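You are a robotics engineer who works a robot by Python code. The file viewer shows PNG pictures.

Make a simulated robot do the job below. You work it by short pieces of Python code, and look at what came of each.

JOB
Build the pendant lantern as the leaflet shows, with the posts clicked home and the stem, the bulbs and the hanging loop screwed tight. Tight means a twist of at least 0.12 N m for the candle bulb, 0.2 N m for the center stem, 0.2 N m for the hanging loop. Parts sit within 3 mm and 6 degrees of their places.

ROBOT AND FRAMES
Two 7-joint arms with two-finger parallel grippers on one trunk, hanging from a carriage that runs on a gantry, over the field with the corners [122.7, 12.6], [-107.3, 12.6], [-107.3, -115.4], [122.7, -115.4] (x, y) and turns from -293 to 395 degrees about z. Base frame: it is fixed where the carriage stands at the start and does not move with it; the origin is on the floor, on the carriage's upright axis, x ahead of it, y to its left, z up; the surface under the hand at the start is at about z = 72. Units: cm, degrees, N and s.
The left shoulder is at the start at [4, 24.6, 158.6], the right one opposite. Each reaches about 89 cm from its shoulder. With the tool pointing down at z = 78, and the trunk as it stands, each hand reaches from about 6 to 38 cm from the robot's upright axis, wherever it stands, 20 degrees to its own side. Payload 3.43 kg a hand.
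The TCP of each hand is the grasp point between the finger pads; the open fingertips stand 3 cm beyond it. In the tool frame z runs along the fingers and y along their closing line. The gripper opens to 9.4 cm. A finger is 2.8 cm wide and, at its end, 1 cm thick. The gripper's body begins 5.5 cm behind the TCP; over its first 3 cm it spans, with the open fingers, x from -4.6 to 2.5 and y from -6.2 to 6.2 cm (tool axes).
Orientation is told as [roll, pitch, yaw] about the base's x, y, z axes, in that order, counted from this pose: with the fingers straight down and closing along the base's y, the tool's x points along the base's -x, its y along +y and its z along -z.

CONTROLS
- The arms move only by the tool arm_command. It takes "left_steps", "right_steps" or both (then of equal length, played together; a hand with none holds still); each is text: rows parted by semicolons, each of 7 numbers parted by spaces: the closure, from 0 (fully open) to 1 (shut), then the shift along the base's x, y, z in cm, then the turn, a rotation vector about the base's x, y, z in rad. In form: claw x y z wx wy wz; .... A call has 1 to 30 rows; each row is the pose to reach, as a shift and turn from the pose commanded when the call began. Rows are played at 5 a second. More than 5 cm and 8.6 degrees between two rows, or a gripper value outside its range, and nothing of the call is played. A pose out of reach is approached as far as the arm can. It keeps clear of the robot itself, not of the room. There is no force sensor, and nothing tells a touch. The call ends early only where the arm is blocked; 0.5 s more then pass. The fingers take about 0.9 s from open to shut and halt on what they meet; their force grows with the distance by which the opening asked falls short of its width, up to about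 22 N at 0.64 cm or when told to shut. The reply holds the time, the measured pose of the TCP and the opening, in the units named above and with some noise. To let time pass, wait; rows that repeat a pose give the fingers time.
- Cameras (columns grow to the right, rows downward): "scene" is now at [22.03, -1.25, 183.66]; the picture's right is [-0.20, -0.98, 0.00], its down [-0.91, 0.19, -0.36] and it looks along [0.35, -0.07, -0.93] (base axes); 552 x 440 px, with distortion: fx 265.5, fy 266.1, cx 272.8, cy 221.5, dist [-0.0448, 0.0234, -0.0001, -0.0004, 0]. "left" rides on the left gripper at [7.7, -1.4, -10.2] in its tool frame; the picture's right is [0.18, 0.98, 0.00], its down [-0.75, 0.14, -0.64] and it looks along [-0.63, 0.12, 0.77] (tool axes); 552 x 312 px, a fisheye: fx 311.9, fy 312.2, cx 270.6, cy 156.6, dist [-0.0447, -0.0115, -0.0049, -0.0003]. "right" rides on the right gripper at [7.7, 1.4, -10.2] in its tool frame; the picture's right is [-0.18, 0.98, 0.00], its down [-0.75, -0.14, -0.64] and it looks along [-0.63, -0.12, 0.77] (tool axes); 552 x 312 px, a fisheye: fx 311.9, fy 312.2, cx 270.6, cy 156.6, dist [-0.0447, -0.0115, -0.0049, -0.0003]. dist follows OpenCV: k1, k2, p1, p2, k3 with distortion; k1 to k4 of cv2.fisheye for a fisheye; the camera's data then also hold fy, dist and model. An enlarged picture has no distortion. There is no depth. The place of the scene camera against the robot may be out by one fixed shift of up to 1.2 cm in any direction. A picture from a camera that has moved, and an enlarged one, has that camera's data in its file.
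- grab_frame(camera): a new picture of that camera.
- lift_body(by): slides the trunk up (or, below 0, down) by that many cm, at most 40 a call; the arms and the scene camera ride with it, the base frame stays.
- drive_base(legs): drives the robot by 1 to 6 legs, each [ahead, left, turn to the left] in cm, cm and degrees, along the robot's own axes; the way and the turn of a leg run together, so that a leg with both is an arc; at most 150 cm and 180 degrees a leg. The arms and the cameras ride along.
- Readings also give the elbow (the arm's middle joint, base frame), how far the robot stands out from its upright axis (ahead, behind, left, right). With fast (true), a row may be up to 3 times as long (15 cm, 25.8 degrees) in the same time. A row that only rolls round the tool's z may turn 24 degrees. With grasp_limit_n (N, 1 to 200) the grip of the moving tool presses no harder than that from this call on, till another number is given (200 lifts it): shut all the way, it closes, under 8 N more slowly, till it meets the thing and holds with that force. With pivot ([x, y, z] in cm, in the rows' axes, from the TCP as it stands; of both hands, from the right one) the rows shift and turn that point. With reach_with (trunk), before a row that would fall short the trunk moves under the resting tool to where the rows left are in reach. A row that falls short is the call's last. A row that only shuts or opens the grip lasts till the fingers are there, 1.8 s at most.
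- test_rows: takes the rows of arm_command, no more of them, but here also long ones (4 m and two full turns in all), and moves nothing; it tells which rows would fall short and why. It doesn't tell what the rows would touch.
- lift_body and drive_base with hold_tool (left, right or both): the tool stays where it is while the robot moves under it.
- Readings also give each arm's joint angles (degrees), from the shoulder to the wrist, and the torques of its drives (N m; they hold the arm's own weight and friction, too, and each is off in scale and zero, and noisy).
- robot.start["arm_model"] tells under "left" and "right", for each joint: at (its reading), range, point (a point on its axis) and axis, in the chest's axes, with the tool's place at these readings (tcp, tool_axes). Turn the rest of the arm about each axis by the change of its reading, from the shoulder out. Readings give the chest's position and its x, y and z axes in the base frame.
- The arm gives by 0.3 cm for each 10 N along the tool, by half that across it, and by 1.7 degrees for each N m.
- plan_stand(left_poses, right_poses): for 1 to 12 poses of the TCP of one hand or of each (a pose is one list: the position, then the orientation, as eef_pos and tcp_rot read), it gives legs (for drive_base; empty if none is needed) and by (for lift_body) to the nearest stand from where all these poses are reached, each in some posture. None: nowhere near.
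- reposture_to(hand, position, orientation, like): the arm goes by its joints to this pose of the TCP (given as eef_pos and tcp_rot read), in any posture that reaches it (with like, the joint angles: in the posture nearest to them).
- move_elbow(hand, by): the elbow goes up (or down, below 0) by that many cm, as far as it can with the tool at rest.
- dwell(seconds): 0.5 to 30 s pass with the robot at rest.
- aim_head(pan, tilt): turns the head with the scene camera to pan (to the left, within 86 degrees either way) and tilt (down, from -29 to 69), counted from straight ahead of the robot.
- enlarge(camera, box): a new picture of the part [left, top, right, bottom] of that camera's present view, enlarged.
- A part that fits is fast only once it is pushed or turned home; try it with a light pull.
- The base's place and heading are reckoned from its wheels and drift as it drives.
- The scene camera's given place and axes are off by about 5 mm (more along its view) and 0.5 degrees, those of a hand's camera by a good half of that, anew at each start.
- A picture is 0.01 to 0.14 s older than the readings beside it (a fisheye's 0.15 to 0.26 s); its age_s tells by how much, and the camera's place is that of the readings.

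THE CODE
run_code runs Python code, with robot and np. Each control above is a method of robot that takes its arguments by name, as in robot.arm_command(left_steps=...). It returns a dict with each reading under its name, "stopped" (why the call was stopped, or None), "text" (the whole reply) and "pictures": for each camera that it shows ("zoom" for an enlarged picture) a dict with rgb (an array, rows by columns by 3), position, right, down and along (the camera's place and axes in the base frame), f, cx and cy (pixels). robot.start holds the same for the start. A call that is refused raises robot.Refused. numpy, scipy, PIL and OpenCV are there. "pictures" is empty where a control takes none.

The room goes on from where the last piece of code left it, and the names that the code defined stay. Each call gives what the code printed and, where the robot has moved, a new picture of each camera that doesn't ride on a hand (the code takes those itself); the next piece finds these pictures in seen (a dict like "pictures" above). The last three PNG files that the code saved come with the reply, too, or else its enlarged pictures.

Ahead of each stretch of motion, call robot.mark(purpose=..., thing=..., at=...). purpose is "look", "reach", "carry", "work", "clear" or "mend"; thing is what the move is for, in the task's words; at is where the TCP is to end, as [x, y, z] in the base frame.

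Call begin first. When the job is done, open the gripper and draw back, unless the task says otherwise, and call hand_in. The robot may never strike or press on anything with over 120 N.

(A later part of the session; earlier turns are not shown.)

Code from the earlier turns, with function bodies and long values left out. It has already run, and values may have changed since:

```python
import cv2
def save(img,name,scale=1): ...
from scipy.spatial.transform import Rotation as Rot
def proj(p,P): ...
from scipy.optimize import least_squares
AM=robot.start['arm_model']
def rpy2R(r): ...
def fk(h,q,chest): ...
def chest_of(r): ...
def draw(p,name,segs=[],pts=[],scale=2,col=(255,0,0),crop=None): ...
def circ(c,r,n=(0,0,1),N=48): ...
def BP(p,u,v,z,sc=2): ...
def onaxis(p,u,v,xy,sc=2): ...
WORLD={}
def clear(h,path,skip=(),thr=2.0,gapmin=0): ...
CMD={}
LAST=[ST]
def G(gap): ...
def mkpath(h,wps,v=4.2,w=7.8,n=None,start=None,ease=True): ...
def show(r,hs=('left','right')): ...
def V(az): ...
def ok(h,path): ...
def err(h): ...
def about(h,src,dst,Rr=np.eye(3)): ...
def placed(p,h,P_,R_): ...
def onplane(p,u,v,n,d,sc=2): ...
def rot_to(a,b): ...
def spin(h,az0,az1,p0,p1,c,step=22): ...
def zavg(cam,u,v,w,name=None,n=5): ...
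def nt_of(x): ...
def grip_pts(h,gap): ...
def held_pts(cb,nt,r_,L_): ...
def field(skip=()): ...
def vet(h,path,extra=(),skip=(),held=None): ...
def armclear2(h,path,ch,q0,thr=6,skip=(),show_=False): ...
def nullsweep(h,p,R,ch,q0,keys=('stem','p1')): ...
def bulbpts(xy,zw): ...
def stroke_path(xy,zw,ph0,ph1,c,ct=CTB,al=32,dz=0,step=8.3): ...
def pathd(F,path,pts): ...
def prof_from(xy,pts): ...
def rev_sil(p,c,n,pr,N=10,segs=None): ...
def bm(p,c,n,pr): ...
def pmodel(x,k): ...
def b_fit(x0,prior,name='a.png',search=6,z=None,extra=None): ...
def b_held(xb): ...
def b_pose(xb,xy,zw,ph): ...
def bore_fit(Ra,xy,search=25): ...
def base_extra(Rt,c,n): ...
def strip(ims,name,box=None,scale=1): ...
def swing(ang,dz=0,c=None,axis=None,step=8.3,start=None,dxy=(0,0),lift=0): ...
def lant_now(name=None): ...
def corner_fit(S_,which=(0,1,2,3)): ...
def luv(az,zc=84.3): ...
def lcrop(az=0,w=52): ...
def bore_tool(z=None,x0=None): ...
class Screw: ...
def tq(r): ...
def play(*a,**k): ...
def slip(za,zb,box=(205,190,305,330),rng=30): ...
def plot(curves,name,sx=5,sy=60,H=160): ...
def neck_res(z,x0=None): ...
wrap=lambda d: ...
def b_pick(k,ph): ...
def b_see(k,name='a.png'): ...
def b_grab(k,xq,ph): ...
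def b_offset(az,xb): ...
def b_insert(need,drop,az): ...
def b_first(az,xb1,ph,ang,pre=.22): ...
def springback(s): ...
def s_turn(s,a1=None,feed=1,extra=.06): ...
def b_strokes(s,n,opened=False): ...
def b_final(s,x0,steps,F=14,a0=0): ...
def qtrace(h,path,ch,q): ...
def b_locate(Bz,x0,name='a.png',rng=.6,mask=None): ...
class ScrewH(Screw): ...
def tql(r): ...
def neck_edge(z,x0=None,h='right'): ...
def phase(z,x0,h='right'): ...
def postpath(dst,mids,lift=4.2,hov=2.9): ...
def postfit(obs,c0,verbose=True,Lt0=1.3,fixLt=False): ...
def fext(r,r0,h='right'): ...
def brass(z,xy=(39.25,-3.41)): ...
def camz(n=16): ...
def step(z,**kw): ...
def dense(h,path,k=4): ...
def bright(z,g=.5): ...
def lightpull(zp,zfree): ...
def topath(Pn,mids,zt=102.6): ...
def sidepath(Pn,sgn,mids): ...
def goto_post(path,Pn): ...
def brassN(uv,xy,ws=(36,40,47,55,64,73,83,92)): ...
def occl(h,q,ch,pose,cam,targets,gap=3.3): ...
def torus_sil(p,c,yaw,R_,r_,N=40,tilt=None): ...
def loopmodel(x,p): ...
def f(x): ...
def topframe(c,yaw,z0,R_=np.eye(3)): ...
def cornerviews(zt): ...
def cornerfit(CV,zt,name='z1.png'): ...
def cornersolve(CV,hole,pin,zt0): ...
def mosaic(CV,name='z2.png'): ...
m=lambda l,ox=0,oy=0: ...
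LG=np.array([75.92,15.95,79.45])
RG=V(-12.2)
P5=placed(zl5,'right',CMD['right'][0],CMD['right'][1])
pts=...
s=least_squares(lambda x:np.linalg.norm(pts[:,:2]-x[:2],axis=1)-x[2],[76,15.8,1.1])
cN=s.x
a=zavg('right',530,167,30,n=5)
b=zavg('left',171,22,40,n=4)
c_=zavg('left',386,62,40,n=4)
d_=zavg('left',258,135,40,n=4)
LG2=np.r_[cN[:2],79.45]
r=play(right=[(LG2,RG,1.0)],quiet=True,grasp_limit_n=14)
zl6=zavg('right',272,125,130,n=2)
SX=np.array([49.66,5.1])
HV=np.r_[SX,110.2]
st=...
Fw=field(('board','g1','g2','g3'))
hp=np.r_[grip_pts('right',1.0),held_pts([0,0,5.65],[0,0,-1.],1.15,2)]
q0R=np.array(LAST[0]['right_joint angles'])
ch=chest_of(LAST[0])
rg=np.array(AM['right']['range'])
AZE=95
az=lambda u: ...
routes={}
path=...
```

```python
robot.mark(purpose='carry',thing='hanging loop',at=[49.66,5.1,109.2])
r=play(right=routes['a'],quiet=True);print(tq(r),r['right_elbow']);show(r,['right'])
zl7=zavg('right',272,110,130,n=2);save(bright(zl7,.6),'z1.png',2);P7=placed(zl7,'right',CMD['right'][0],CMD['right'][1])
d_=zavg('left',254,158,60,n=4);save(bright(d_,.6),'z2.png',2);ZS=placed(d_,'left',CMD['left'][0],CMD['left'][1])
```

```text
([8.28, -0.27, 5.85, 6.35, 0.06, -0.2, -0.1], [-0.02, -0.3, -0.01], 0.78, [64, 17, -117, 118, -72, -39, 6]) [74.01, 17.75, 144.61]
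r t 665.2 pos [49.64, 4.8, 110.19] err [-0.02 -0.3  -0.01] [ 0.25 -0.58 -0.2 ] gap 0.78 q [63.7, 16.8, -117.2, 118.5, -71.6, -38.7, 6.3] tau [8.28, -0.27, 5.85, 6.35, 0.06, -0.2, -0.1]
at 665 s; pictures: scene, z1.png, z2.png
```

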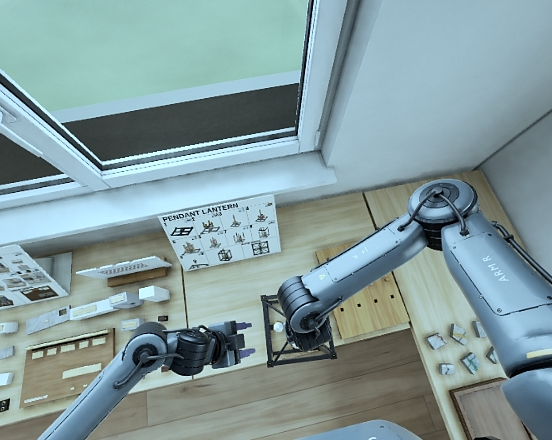

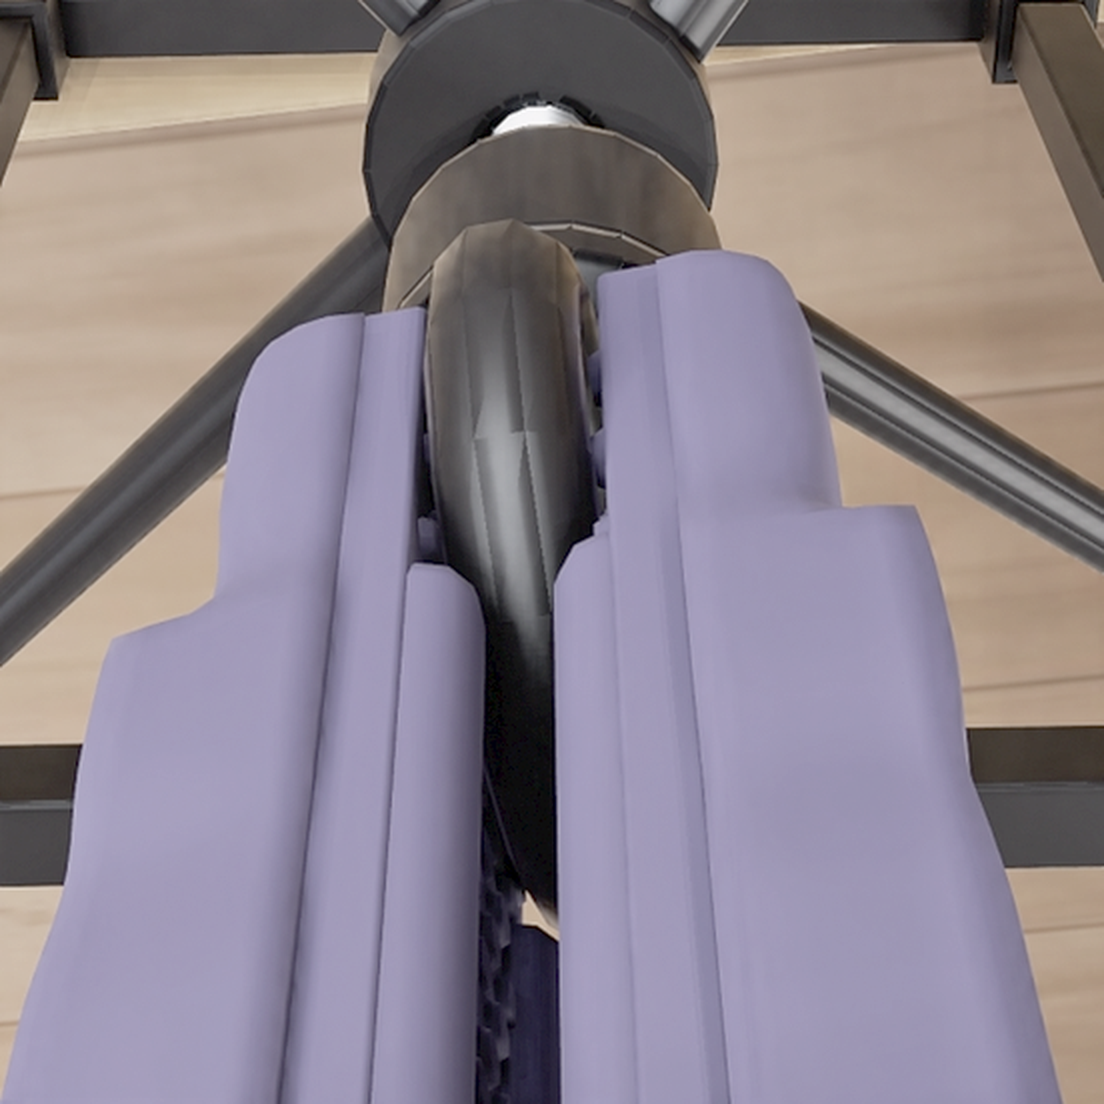

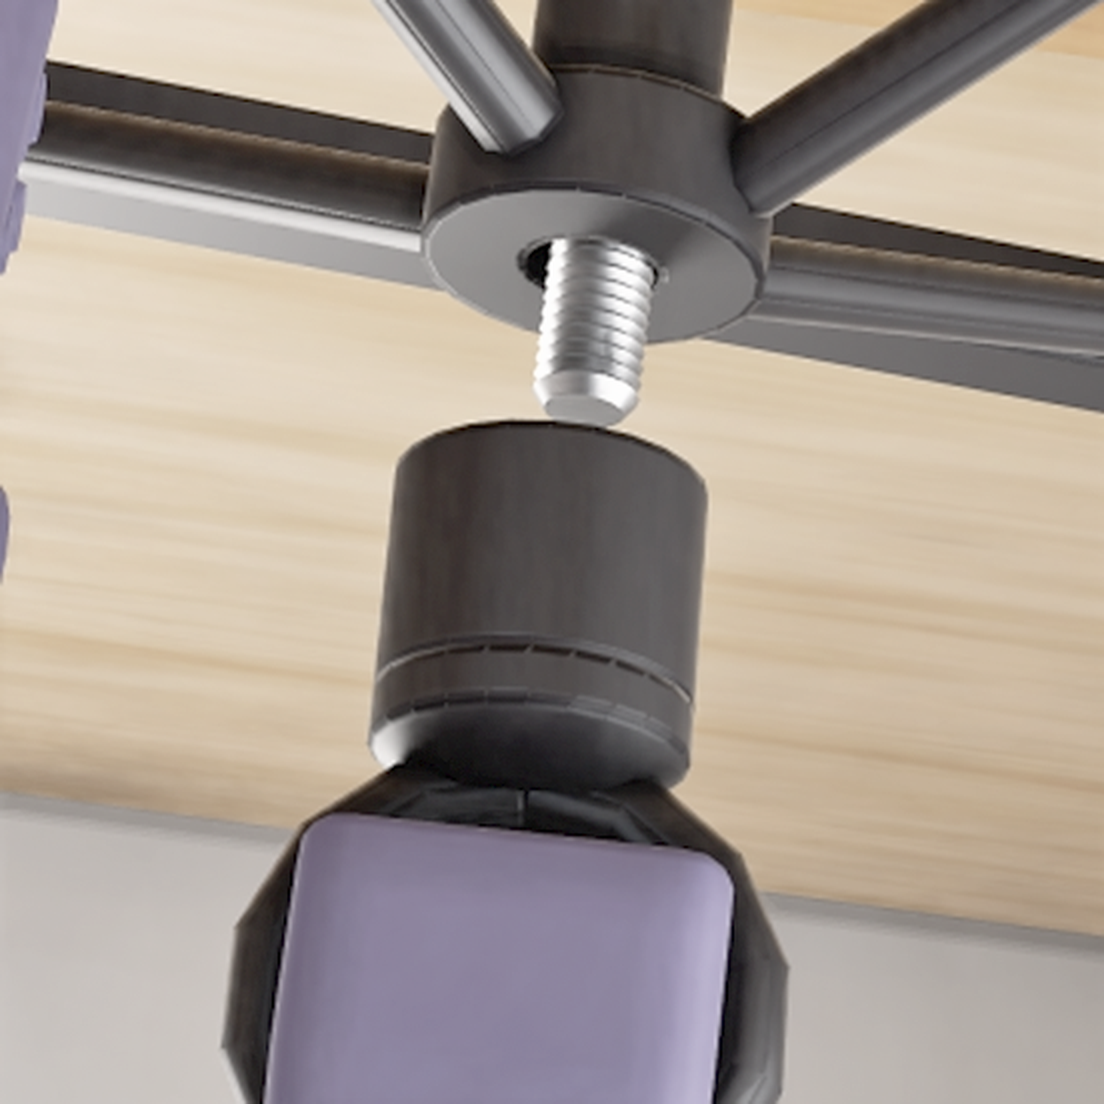

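```python
ZH=102.35
def nutfit(views,x0=None):
    """views: (pic, dict(hub=[..],bot=[..],top=[..],seam=[..],tip=[..]))"""
    def f(x):
        n=np.array([np.radians(x[3]),np.radians(x[4]),1]);n/=np.linalg.norm(n);r=[]
        for k,(p,d) in enumerate(views):
            c=np.r_[x[9+2*k:11+2*k],ZH];b=np.r_[c[:2]+x[:2],x[2]]
            for kind,(o,nn,rr) in dict(hub=(c,np.array([0,0,1.]),x[5]),bot=(b,n,x[6]),top=(b+n*x[7],n,x[6]),seam=(b+n*x[8],n,x[6]),tip=(c+[0,0,1.26],np.array([0,0,1.]),.3)).items():
                if kind not in d:continue
                uv=(proj(p,circ(o,rr,nn,720))+.5)*2-.5
                for q in d[kind]: r.append(np.linalg.norm(uv-q,axis=1).min())
        return np.r_[r,(x[5]-1.27)*30,(x[6]-1.14)*30,(x[7]-2)*10,(x[8]-1.6)*10]
    s=least_squares(f,x0 if x0 is not None else np.r_[0,-.1,104.3,0,0,1.27,1.14,2,1.6,49.7,4.85,49.7,5.1],diff_step=1e-4,x_scale='jac',loss='soft_l1',f_scale=2)
    print('dx dy zb',s.x[:3].round(3),'lean',s.x[3:5].round(1),'r',s.x[5:9].round(2),'hub',s.x[9:].round(2),'res',np.median(abs(s.fun)).round(1),abs(s.fun).max().round(1));return s.x
def nutfit(views,x0=None):
    def f(x):
        n=np.array([np.radians(x[3]),np.radians(x[4]),1]);n/=np.linalg.norm(n);r=[];up=np.array([0,0,1.])
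        for k,(p,d) in enumerate(views):
            c=np.r_[x[9+2*k:11+2*k],ZH];b=np.r_[c[:2]+x[:2],x[2]]
            for kind,(o,nn,rr) in dict(hub=(c,up,x[5]),bot=(b,n,x[6]),top=(b+n*x[7],n,x[6]),seam=(b+n*x[8],n,x[6])).items():
                for q in d.get(kind,[]):
                    X=onplane(p,*q,nn,o@nn);u=(X-o)/np.linalg.norm(X-o);t=np.cross(nn,u);a=proj(p,o+u*rr);tt=proj(p,o+u*rr+t*.01)-a;tt/=np.linalg.norm(tt);e=(np.array(q)+.5)/2-.5-a;r.append(2*(e[0]*tt[1]-e[1]*tt[0]))
            for q in d.get('tip',[]): r+=list((proj(p,c+[0,0,1.26])+.5)*2-.5-q)
        return np.r_[r,(x[5]-1.27)*30,(x[6]-1.14)*30,(x[7]-2)*10,(x[8]-1.6)*10]
    s=least_squares(f,x0 if x0 is not None else np.r_[0,-.1,104.3,0,0,1.27,1.14,2,1.6,49.7,4.85,49.7,5.1],loss='soft_l1',f_scale=2)
    print('dx dy zb',s.x[:3].round(3),'lean',s.x[3:5].round(1),'r',s.x[5:9].round(2),'hub',s.x[9:].round(2),'res',np.median(abs(s.fun)).round(1),abs(s.fun).max().round(1));return s.x
x=nutfit([(ZS,dict(hub=[(590,189),(420,238),(771,283),(690,340),(500,325),(470,198),(720,226)],tip=[(586,411)],bot=[(398,463),(440,433),(520,420),(600,427),(670,453),(706,485)],seam=[(378,680),(430,655),(520,646),(600,655),(660,677),(691,703)],top=[(368,742),(420,710),(520,692),(600,699),(660,725),(690,767)])),
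 (P7,dict(hub=[(363,170),(718,165),(385,78),(690,62),(435,20),(650,15),(372,215)],bot=[(395,238),(440,169),(490,138),(540,125),(590,128),(650,148),(710,208)],seam=[(405,302),(545,226),(600,229),(660,251)]))])
print('nut bottom in tool',(np.r_[x[11:13]+x[:2],x[2]]-CMD['right'][0])@CMD['right'][1])
ims=[]
for k,p in enumerate((ZS,P7)):
    c=np.r_[x[9+2*k:11+2*k],ZH];b=np.r_[c[:2]+x[:2],x[2]];n=np.array([np.radians(x[3]),np.radians(x[4]),1])
    ims.append(draw(dict(p,rgb=bright(p,.6)),None,[circ(c,x[5]),circ(c+[0,0,1.26],.3),circ(b,x[6],n),circ(b+n*x[7],x[6],n),circ(b+n*x[8],x[6],n)],scale=2,crop=(300,0,850,850)))
save(np.concatenate(ims,1),'z1.png')
```

```text
dx dy zb [  0.09  -0.15 104.12] lean [-0.3  2.5] r [1.31 1.16 2.07 1.72] hub [50.12  5.05 49.66  5.07] res 1.2 9.8
nut bottom in tool [-0.18  0.07  6.08]
at 665 s; pictures: z1.png
```

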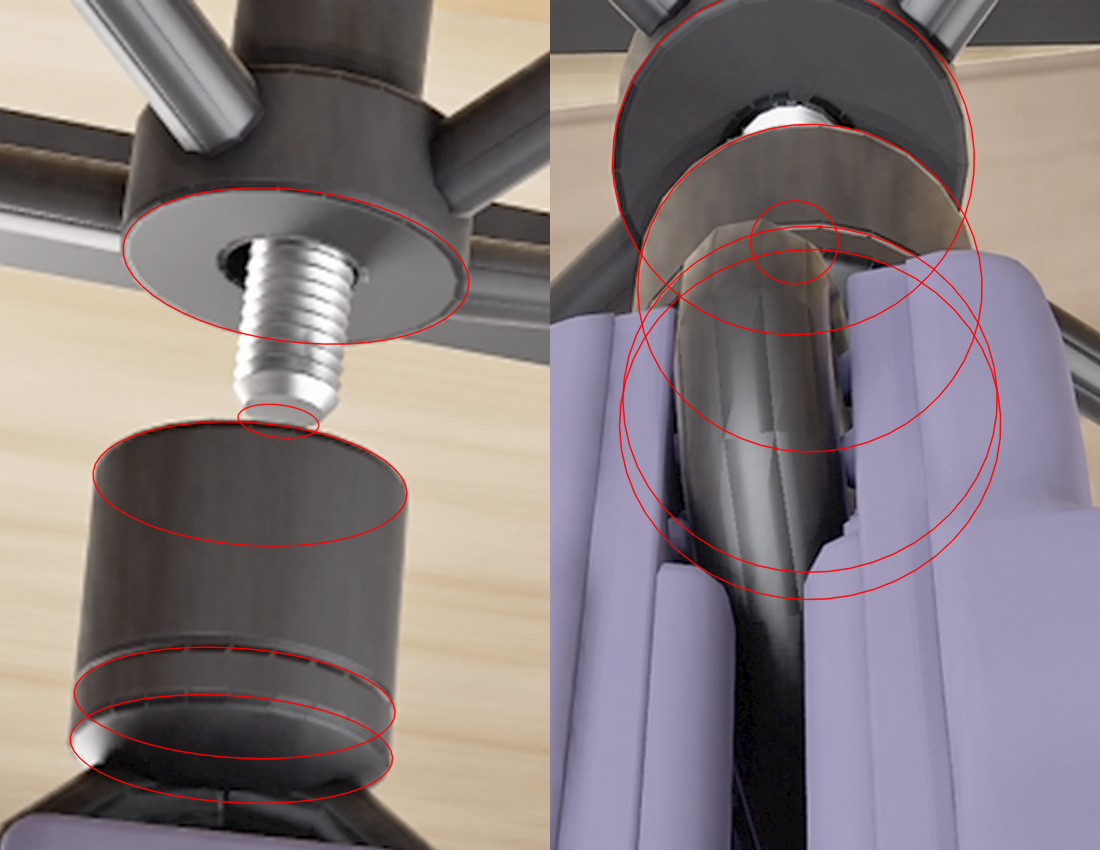

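```python
SXr=np.array([49.64,5.13]);nb=np.array([49.75,4.92,104.12])
Rr=rot_to([np.radians(-.2),np.radians(2.4),1],[0,0,1])
pA=about('right',nb,np.r_[SXr,103.85],Rr)
r=play(right=[pA],quiet=True);print(tq(r));t0=np.array(r['right_joint torques'])
zl7=zavg('right',272,110,130,n=2);P7=placed(zl7,'right',CMD['right'][0],CMD['right'][1])
d_=zavg('left',254,158,60,n=4);ZS=placed(d_,'left',CMD['left'][0],CMD['left'][1])
strip([bright(ZS,.6),bright(P7,.6)],'z1.png',(150,0,425,425),2)
```

```text
([8.86, -0.3, 5.89, 6.01, 0.14, -0.21, -0.13], [0.04, -0.31, -0.13], 0.78, [63, 16, -118, 119, -71, -42, 7])
at 666 s; pictures: scene, z1.png
```

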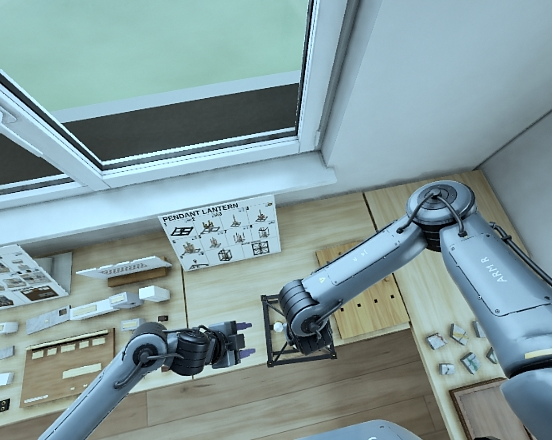

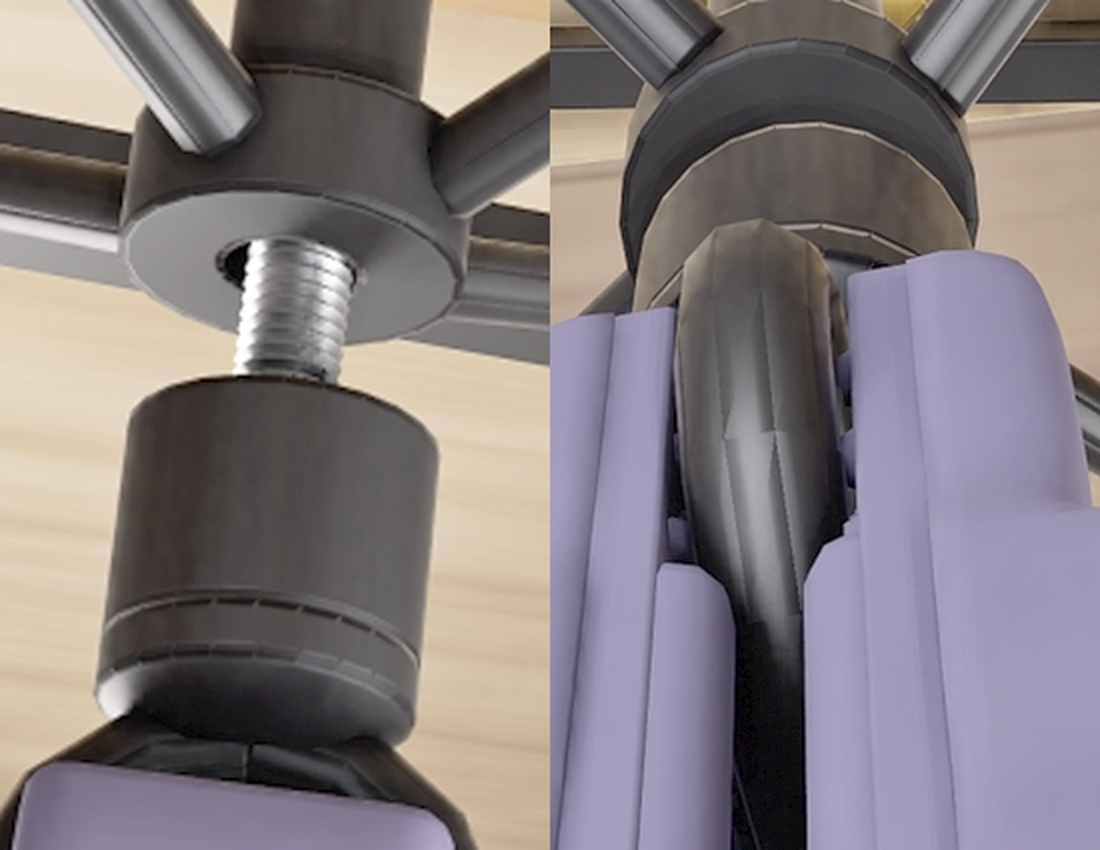

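```python
pB,RB,_=CMD['right'];pB=pB+[-.04,0,0]
def nutz(name=None):
    """height of the nut's lower edge over the hub, from the left camera"""
    d_=zavg('left',254,150,60,n=3);Z=placed(d_,'left',CMD['left'][0],CMD['left'][1])
    if name: save(bright(d_,.6),name,2)
    return Z
r=play(right=[(pB-[0,0,z],RB,1) for z in(.3,.6)],quiet=True);print(tq(r),fext(r,t0).round(1),'zerr',(camz()-(CMD['right'][0]+CMD['right'][1]@[7.7,1.4,-10.2])).round(2))
Za=nutz()
if err('right')[2]<.1:
    r=play(right=[(pB-[0,0,z],RB,1) for z in(.8,.95)],quiet=True);print(tq(r),fext(r,t0).round(1),'zerr',(camz()-(CMD['right'][0]+CMD['right'][1]@[7.7,1.4,-10.2])).round(2))
Zb=nutz();strip([bright(Za,.6),bright(Zb,.6)],'z1.png',(150,60,425,485),2)
```

```text
([9.38, -1.24, 7.05, 5.13, 0.46, -0.9, -0.02], [-0.04, -0.18, -0.08], 0.78, [63, 16, -118, 118, -71, -42, 6]) [ 4.6 -0.6  1.5 -0.6  0.9  0.1] zerr [-0.09  0.01 -0.04]
([8.32, -1.36, 6.85, 5.45, 0.79, -0.77, -0.14], [0.1, -0.36, 0.13], 0.79, [62, 17, -118, 118, -70, -42, 5]) [ 4.   0.4  3.7 -0.6  0.2  0. ] zerr [ 0.06 -0.25  0.09]
at 668 s; pictures: scene, z1.png
```

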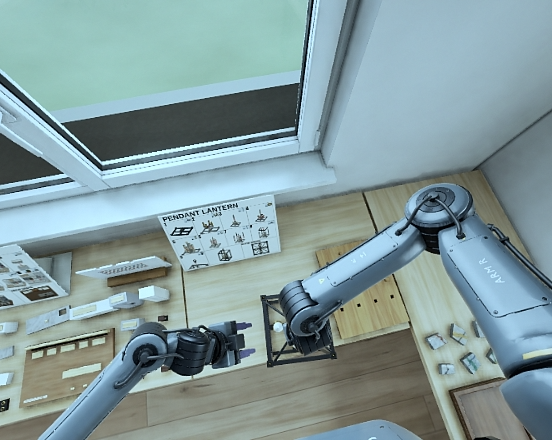

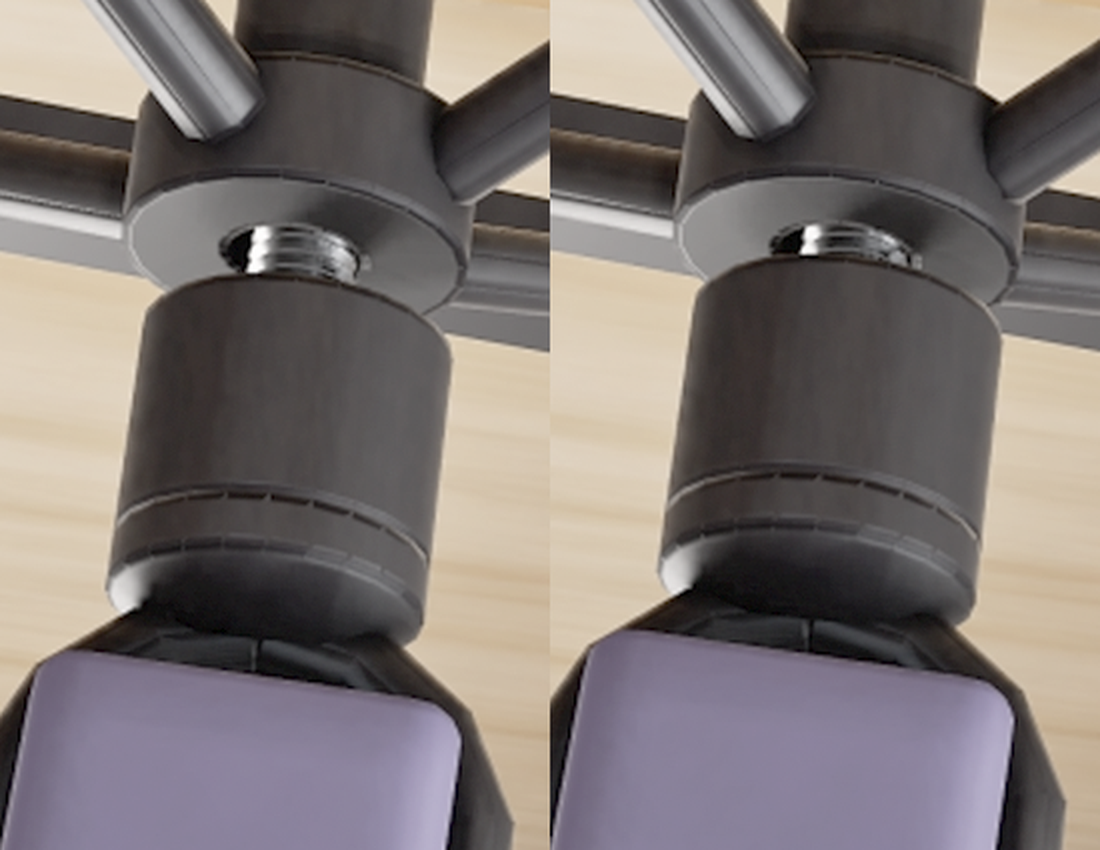

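```python
def gapz(Z):
    """gap between nut and hub from their near edges in the left camera"""
    g=cv2.GaussianBlur(Z['rgb'].astype(np.float32).mean(2),(0,0),.7);return g
p,R,c=CMD['right'];rc=p+R@[0,0,2.2];SP=np.r_[rc[:2]+[.06,0],p[2]+.05];print(p,SP)
lean=Rot.from_matrix(R@V(95).T).as_rotvec()
rows1=[]
for u,a_ in((.35,88),(.7,80),(1,72)):
    R_=Rot.from_rotvec(lean*(1-u)).as_matrix()@V(a_);rows1.append((np.r_[SP[:2],SP[2]-2.2]-R_@[0,0,2.2],R_,1))
path=rows1+spin('right',72,-62,SP,SP-[0,0,.05],1)
print(ok('right',path))
robot.mark(purpose='work',thing='hanging loop',at=(SP-[0,0,.55]).tolist())
r=play(right=path,quiet=True,grasp_limit_n=6);print(tq(r),fext(r,t0).round(1),'zerr',(camz()-(CMD['right'][0]+CMD['right'][1]@[7.7,1.4,-10.2])).round(2))
Zc=nutz();strip([bright(Zb,.6),bright(Zc,.6)],'z1.png',(150,60,425,485),2)
```

```text
[ 49.53   5.06 108.98] [ 49.58   5.15 109.03]
every row is in reach
([8.48, -1.75, 7.1, 5.93, 1.09, -0.56, -0.04], [0.05, -0.22, 0.14], 0.79, [56, 20, -110, 116, -75, -42, 157]) [ 4.4  0.2  2.4 -0.3  0.   0.1] zerr [-0.06 -0.28 -0.01]
at 670 s; pictures: scene, z1.png
```

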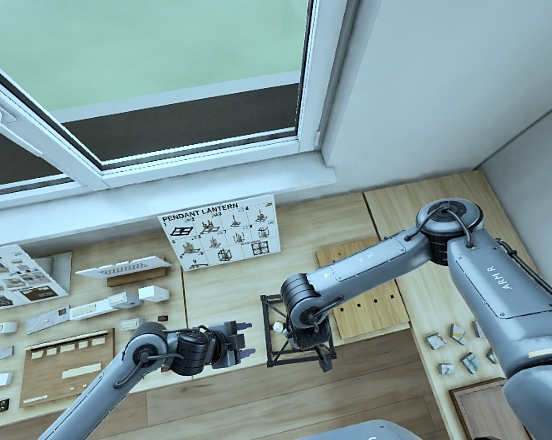

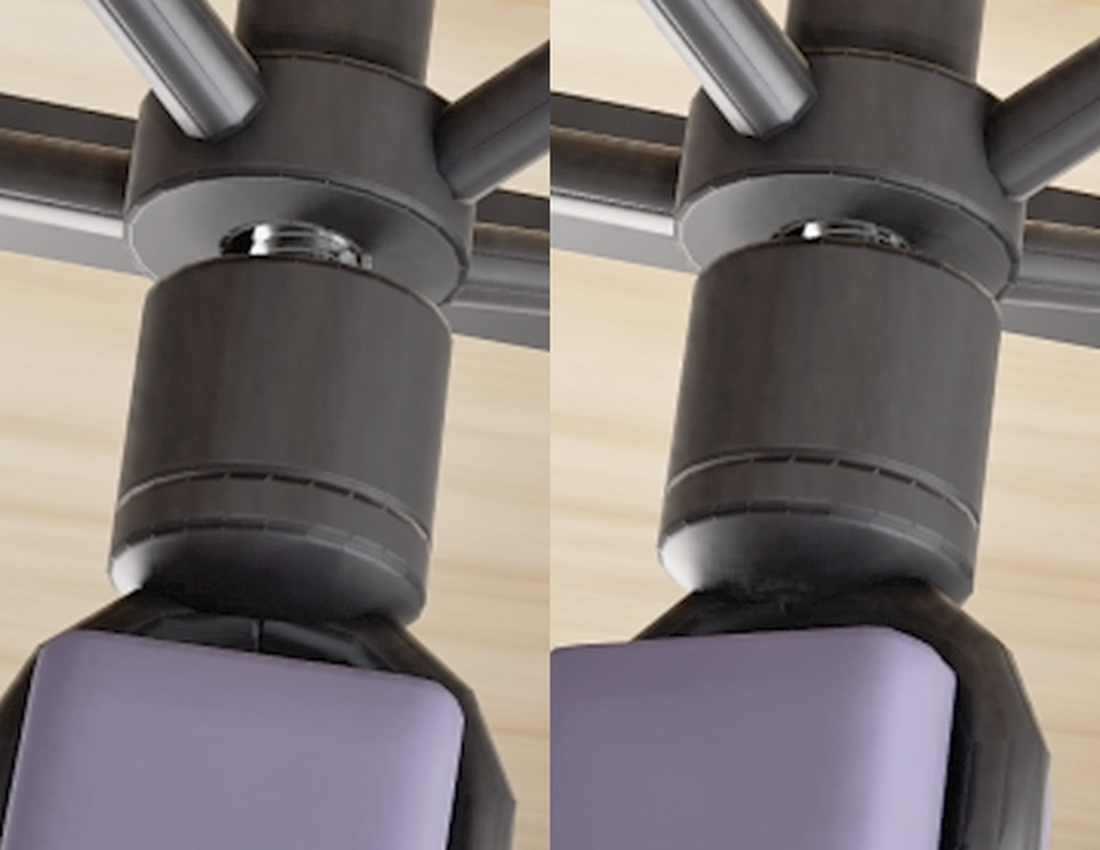

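```python
p,R,c=CMD['right'];go=G(5.2);S1_=np.r_[SP[:2],p[2]+.15]
path=[(p,R,go)]+spin('right',-62,280,p,S1_,go,step=23)
print(ok('right',path));print(clear('right',path,thr=4,skip=('stem',)))
lp_=CMD['left'][0]+grip_pts('left',5.2)@CMD['left'][1].T;print('left hand from axis',np.linalg.norm(lp_[:,:2]-SP[:2],axis=1).min().round(1))
r=play(right=path,quiet=True);print(tq(r),'zerr',(camz()-(CMD['right'][0]+CMD['right'][1]@[7.7,1.4,-10.2])).round(2));t0=np.array(r['right_joint torques'])
zl8=zavg('right',272,110,130,n=2);P8=placed(zl8,'right',CMD['right'][0],CMD['right'][1])
draw(dict(P8,rgb=bright(zl8,.6)),'z2.png',[circ(np.r_[SP[:2],ZH],1.31),circ(np.r_[SP[:2],ZH+.44],1.16),circ(np.r_[SP[:2],ZH+.44+2.07],1.16)],scale=2)
Zd=nutz();strip([bright(Zc,.6),bright(Zd,.6)],'z1.png',(150,60,425,485),2)
```

```text
every row is in reach
{'top': (3.99, 't1', 5)}
left hand from axis 12.9
([9.25, -0.18, 5.48, 4.97, 0.15, -0.19, -0.1], [0.03, -0.19, 0.13], 5.17, [79, 5, -136, 119, -50, -31, -173]) zerr [-0.07 -0.41  0.02]
at 675 s; pictures: scene, z2.png, z1.png
```

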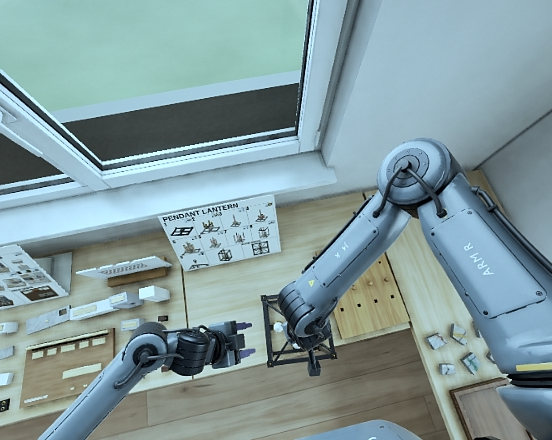

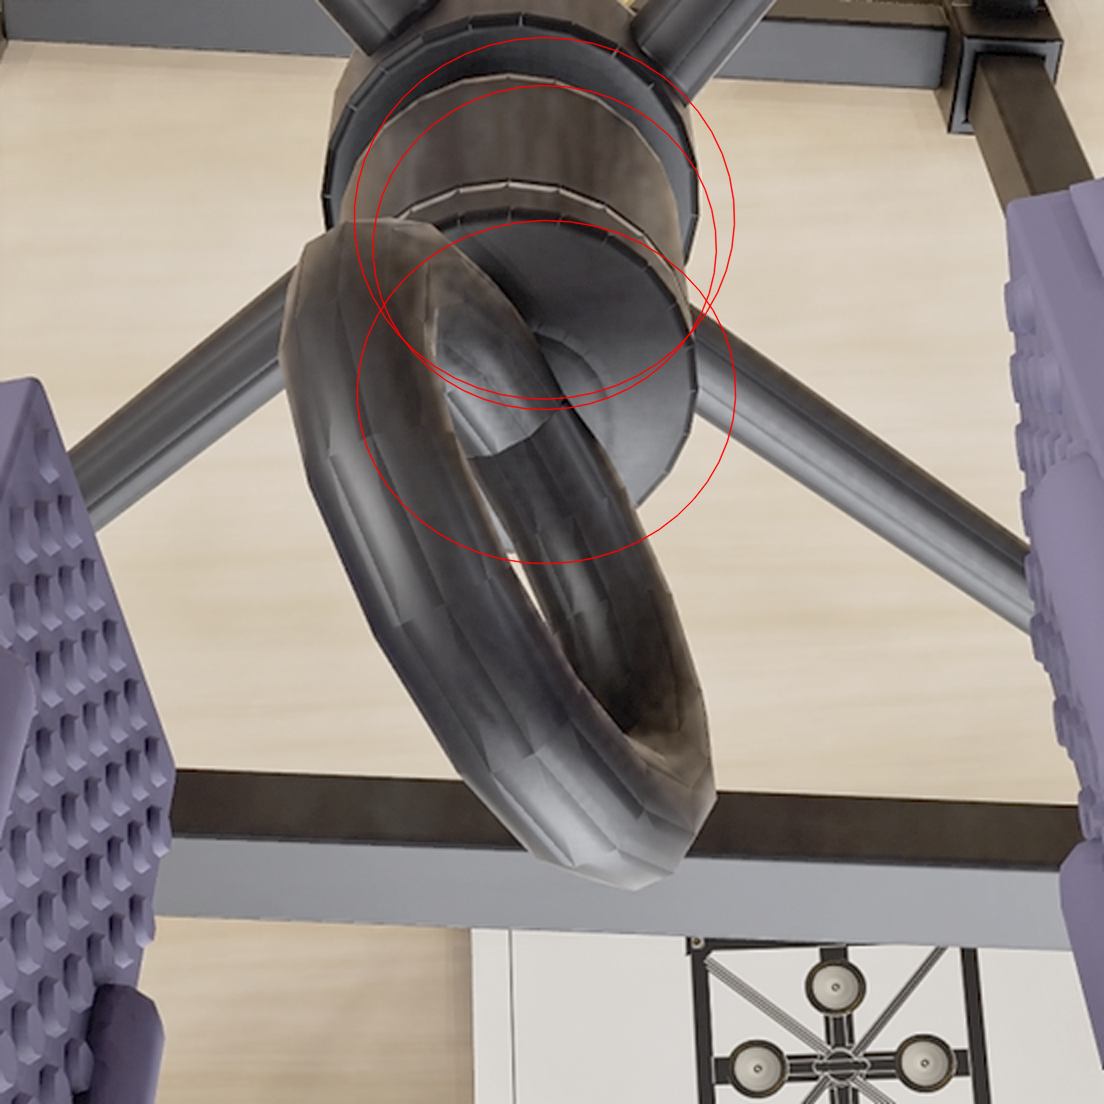

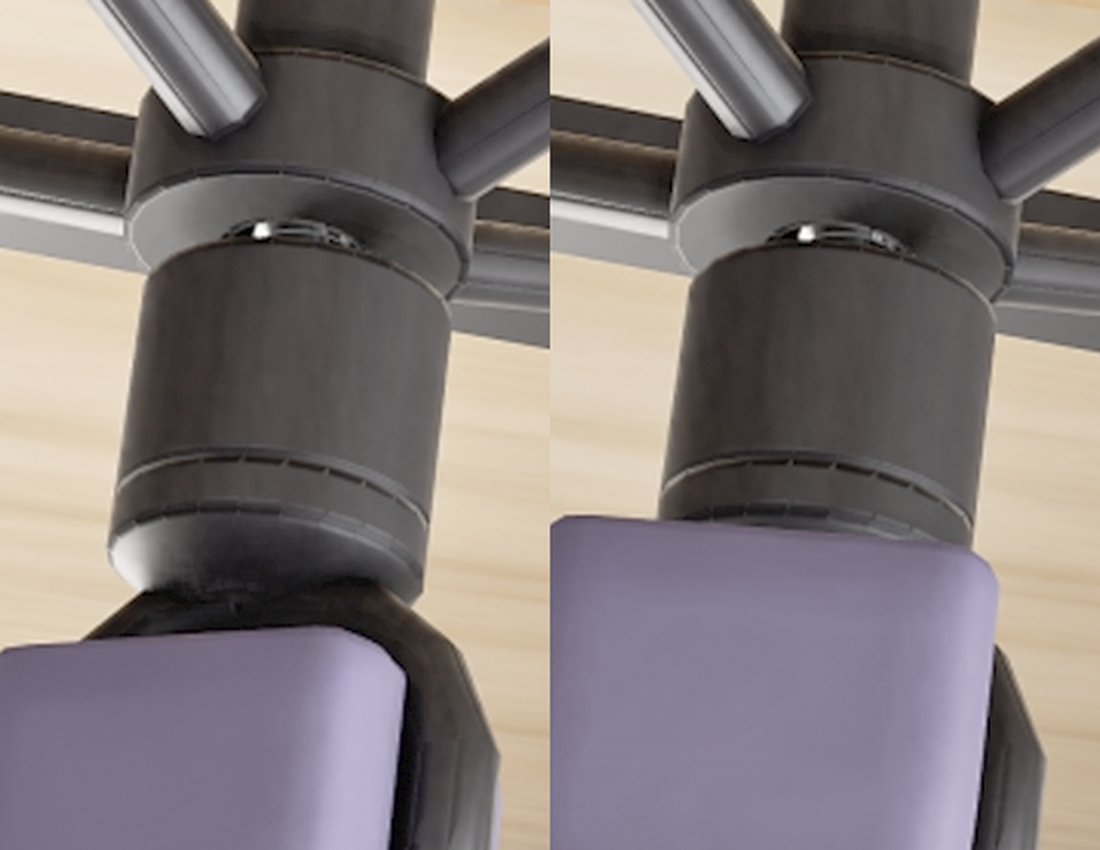

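```python
KN={280:(49.87,5.12),95:(49.62,5.15),-62:(49.68,5.15)}
def axy(a):
    ks=sorted(KN);return np.array([np.interp(a,ks,[KN[k][i] for k in ks]) for i in(0,1)])
def stroke(a0,a1,z0,z1,c,step=22.5):
    n=int(np.ceil(abs(a1-a0)/step+.5));wt=np.ones(n)
    if n>2:wt[0]=wt[-1]=.75
    return [(np.r_[axy(a0+(a1-a0)*u),z0+(z1-z0)*u],V(a0+(a1-a0)*u),c) for u in np.cumsum(wt)/wt.sum()]
zz_=CMD['right'][0][2]
r=play(right=[(np.r_[axy(280),zz_],V(280),G(4.2)),(np.r_[axy(280),zz_],V(280),1.0)],quiet=True,grasp_limit_n=7);print(tq(r),fext(r,t0).round(1))
zl8=zavg('right',272,110,130,n=1);save(bright(zl8,.6),'z2.png',1.5)
if r['right_finger_gap']<1.15:
    r=play(right=stroke(280,-62,zz_,zz_-.13,1),quiet=True);print(tq(r),fext(r,t0).round(1))
Ze=nutz();strip([bright(Zd,.6),bright(Ze,.6)],'z1.png',(150,60,425,485),2)
```

```text
([8.95, -0.26, 4.45, 4.86, -0.47, 0.22, 0.0], [-0.19, -0.17, 0.07], 0.8, [79, 5, -137, 119, -50, -31, -173]) [0.7 0.6 0.6 0.  1.1 0.1]
([8.7, -1.24, 6.56, 5.37, 0.42, -0.3, -0.01], [-0.06, -0.36, -0.0], 0.8, [58, 20, -112, 116, -74, -42, 158]) [ 3.3  1.3 -1.2 -0.3  0.7  0.1]
at 683 s; pictures: scene, z2.png, z1.png
```

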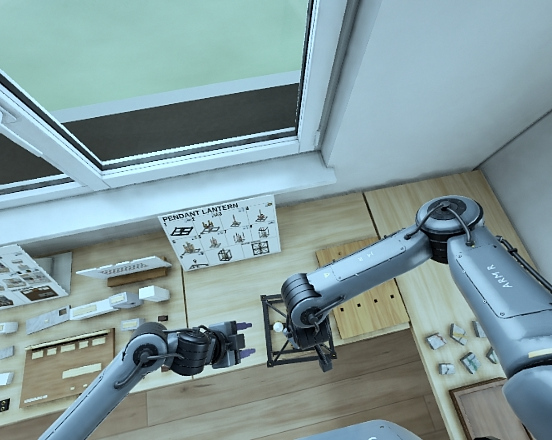

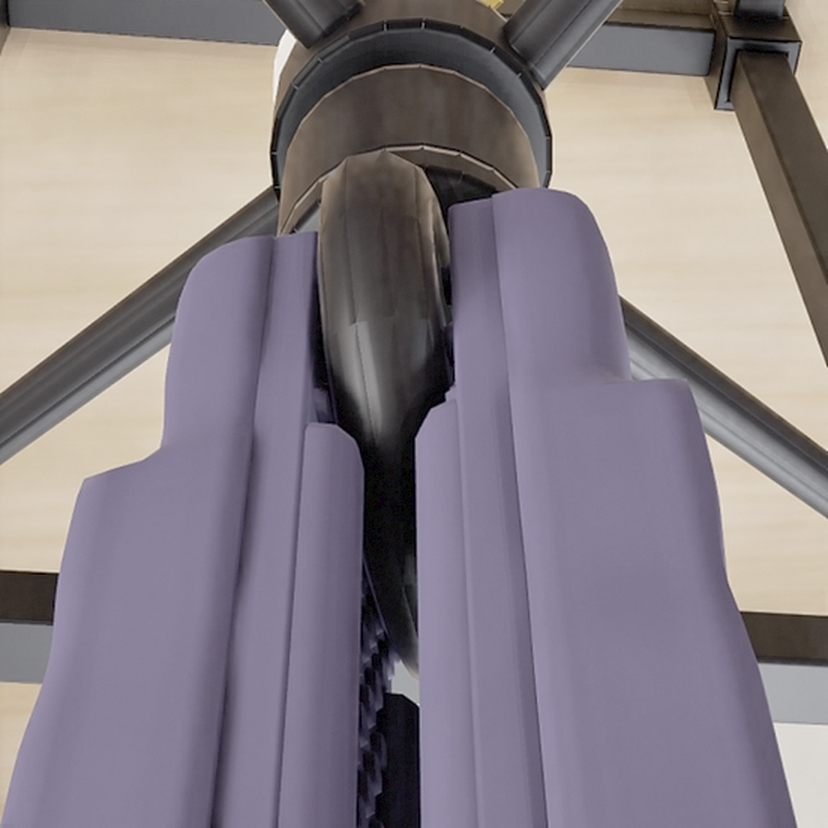

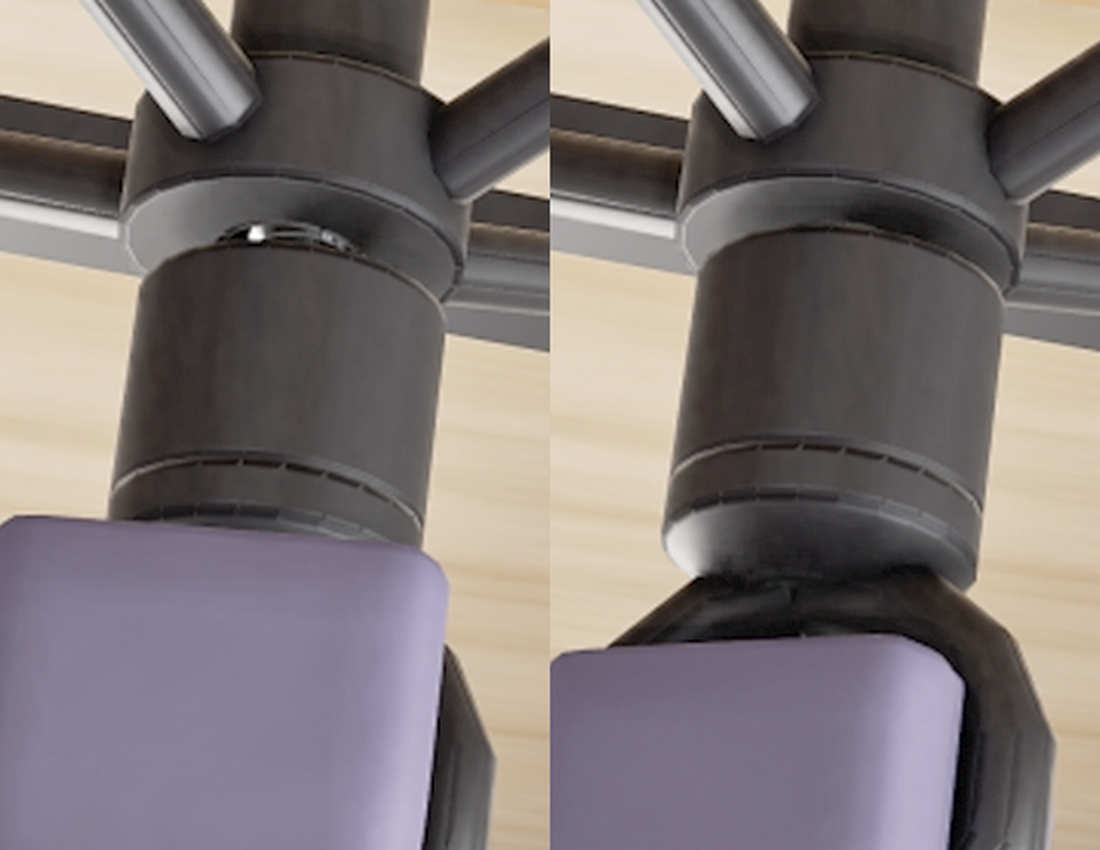

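```python
def cycle(a_end=-62,lim=8.5,dz=-.125):
    p,R,c=CMD['right'];a_now=AZN[0];z=p[2]
    path=[(p,R,go)]+stroke(a_now,280,z,z,go,step=23)
    r=play(right=path,quiet=True)
    r=play(right=[(np.r_[axy(280),z],V(280),1.0)],quiet=True,grasp_limit_n=lim);print('grip',tq(r),r['time'])
    assert .6<r['right_finger_gap']<1.15
    r=play(right=stroke(280,a_end,z,z+dz*(280-a_end)/342,1),quiet=True);AZN[0]=a_end;print('end',tq(r),r['time']);return r
AZN=[-62]
r=cycle()
Zf=nutz();strip([bright(Ze,.6),bright(Zf,.6)],'z1.png',(150,60,425,485),2)
```

```text
grip ([9.21, -0.54, 3.94, 4.57, -0.48, 0.23, -0.03], [-0.21, -0.15, 0.08], 0.79, [80, 4, -138, 119, -49, -31, -172]) 690.1
end ([8.54, -0.99, 6.85, 5.83, 0.46, -0.53, 0.01], [-0.04, -0.18, 0.09], 0.79, [57, 20, -112, 116, -74, -42, 158]) 693.7
at 694 s; pictures: scene, z1.png
```

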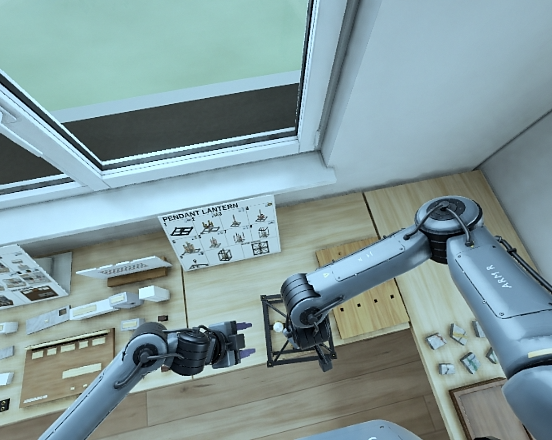

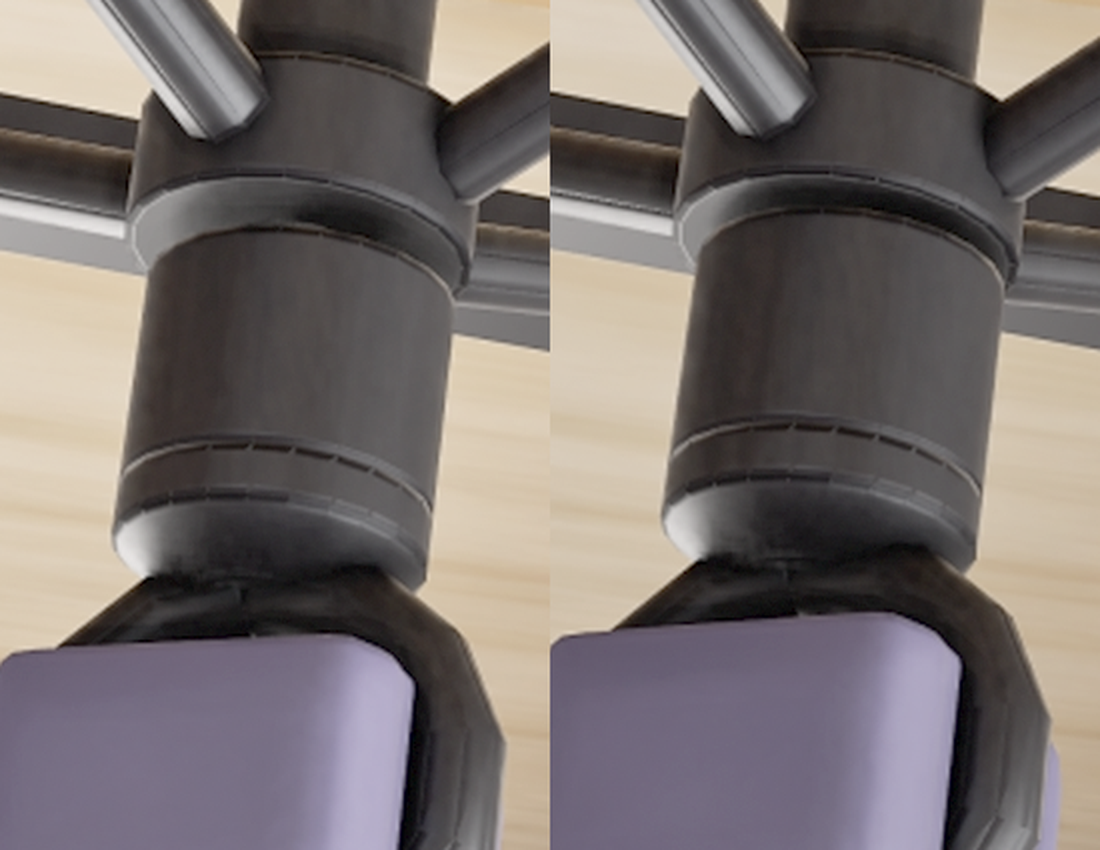

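```python
r=cycle()
Zg=nutz();strip([bright(Zf,.6),bright(Zg,.6)],'z1.png',(150,60,425,485),2)
```

```text
grip ([9.05, -0.16, 4.37, 4.8, -0.44, 0.23, -0.08], [-0.13, -0.25, 0.14], 0.75, [80, 4, -138, 119, -49, -31, -172]) 701.4
end ([8.21, -0.64, 6.8, 5.96, 0.47, -0.46, -0.03], [-0.12, -0.22, 0.16], 0.75, [57, 20, -112, 116, -73, -42, 157]) 705.0
at 705 s; pictures: scene, z1.png
```

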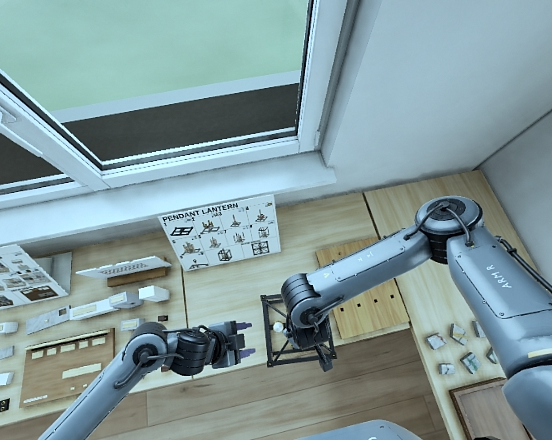

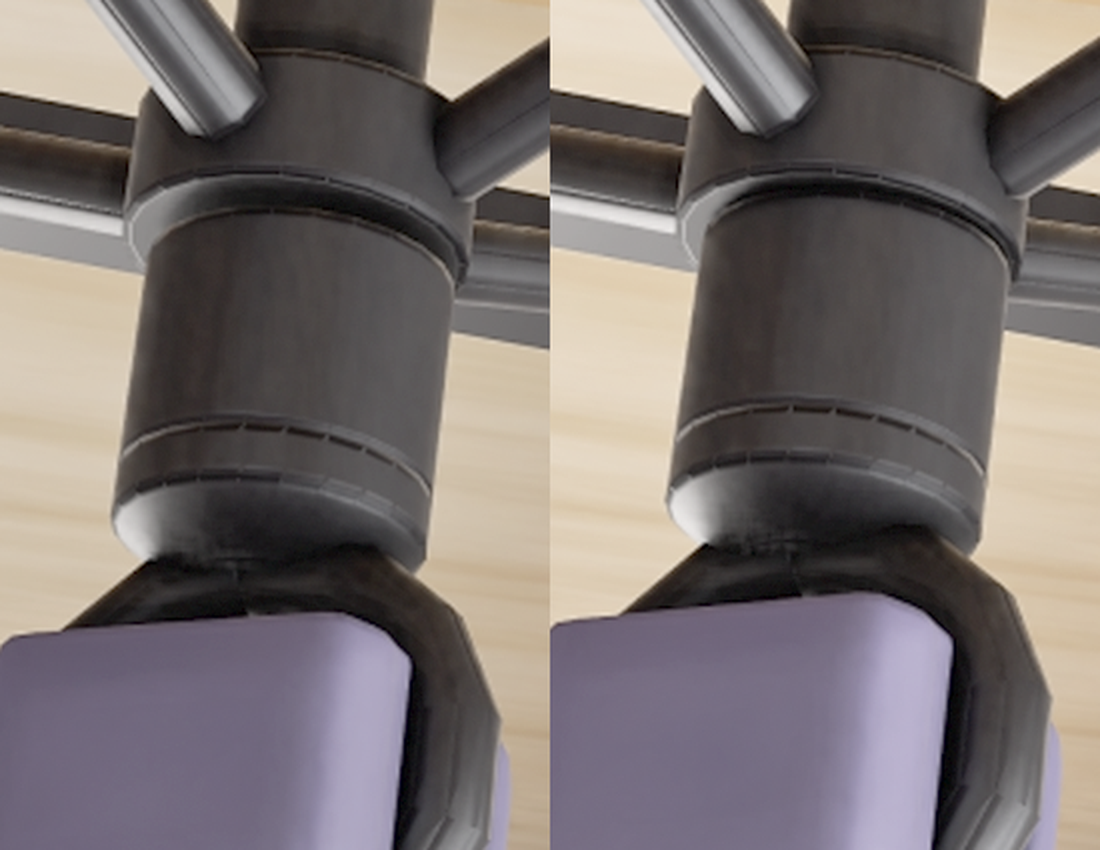

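```python
r=cycle(a_end=135,lim=14)
def yawerr(r): return np.degrees(Rot.from_matrix(rpy2R(r['right_tcp_rot'])@CMD['right'][1].T).as_rotvec())[2]
print('yaw err',yawerr(r))
g0=r['right_finger_gap'];z=CMD['right'][0][2]
while r['right_finger_gap']<g0+.08 and r['right_joint torques'][6]<.2 and AZN[0]>0:
    AZN[0]-=16;z-=.005
    r=play(right=[(np.r_[axy(AZN[0]),z],V(AZN[0]),1)],quiet=True);print(AZN[0],tq(r),round(yawerr(r),1))
Zh=nutz();strip([bright(Zg,.6),bright(Zh,.6)],'z1.png',(150,60,425,485),2)
zl9=zavg('right',272,110,130,n=1);save(bright(zl9,.6),'z2.png',1.5)
```

```text
grip ([8.98, 0.06, 4.07, 4.95, -0.35, 0.24, -0.04], [-0.24, -0.15, 0.02], 0.78, [80, 4, -138, 118, -48, -30, -172]) 712.2
end ([9.82, -0.52, 6.87, 4.85, 0.41, -1.27, -0.01], [0.03, -0.41, 0.08], 0.78, [61, 18, -116, 116, -70, -40, -37]) 714.2
yaw err -0.4994747512127528
119 ([9.28, -1.48, 7.65, 4.36, 0.63, -1.3, -0.05], [0.02, -0.45, 0.08], 0.78, [59, 19, -114, 116, -72, -41, -22]) -0.5
103 ([10.0, -1.36, 7.24, 4.38, 0.67, -1.56, 0.11], [-0.0, -0.38, 0.22], 0.78, [60, 18, -115, 116, -71, -40, -6]) -0.2
87 ([9.43, -0.97, 6.58, 3.72, 0.42, -1.28, 0.38], [-0.01, -0.38, 0.22], 0.78, [60, 18, -115, 116, -72, -40, 10]) -0.1
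at 716 s; pictures: scene, z1.png, z2.png
```

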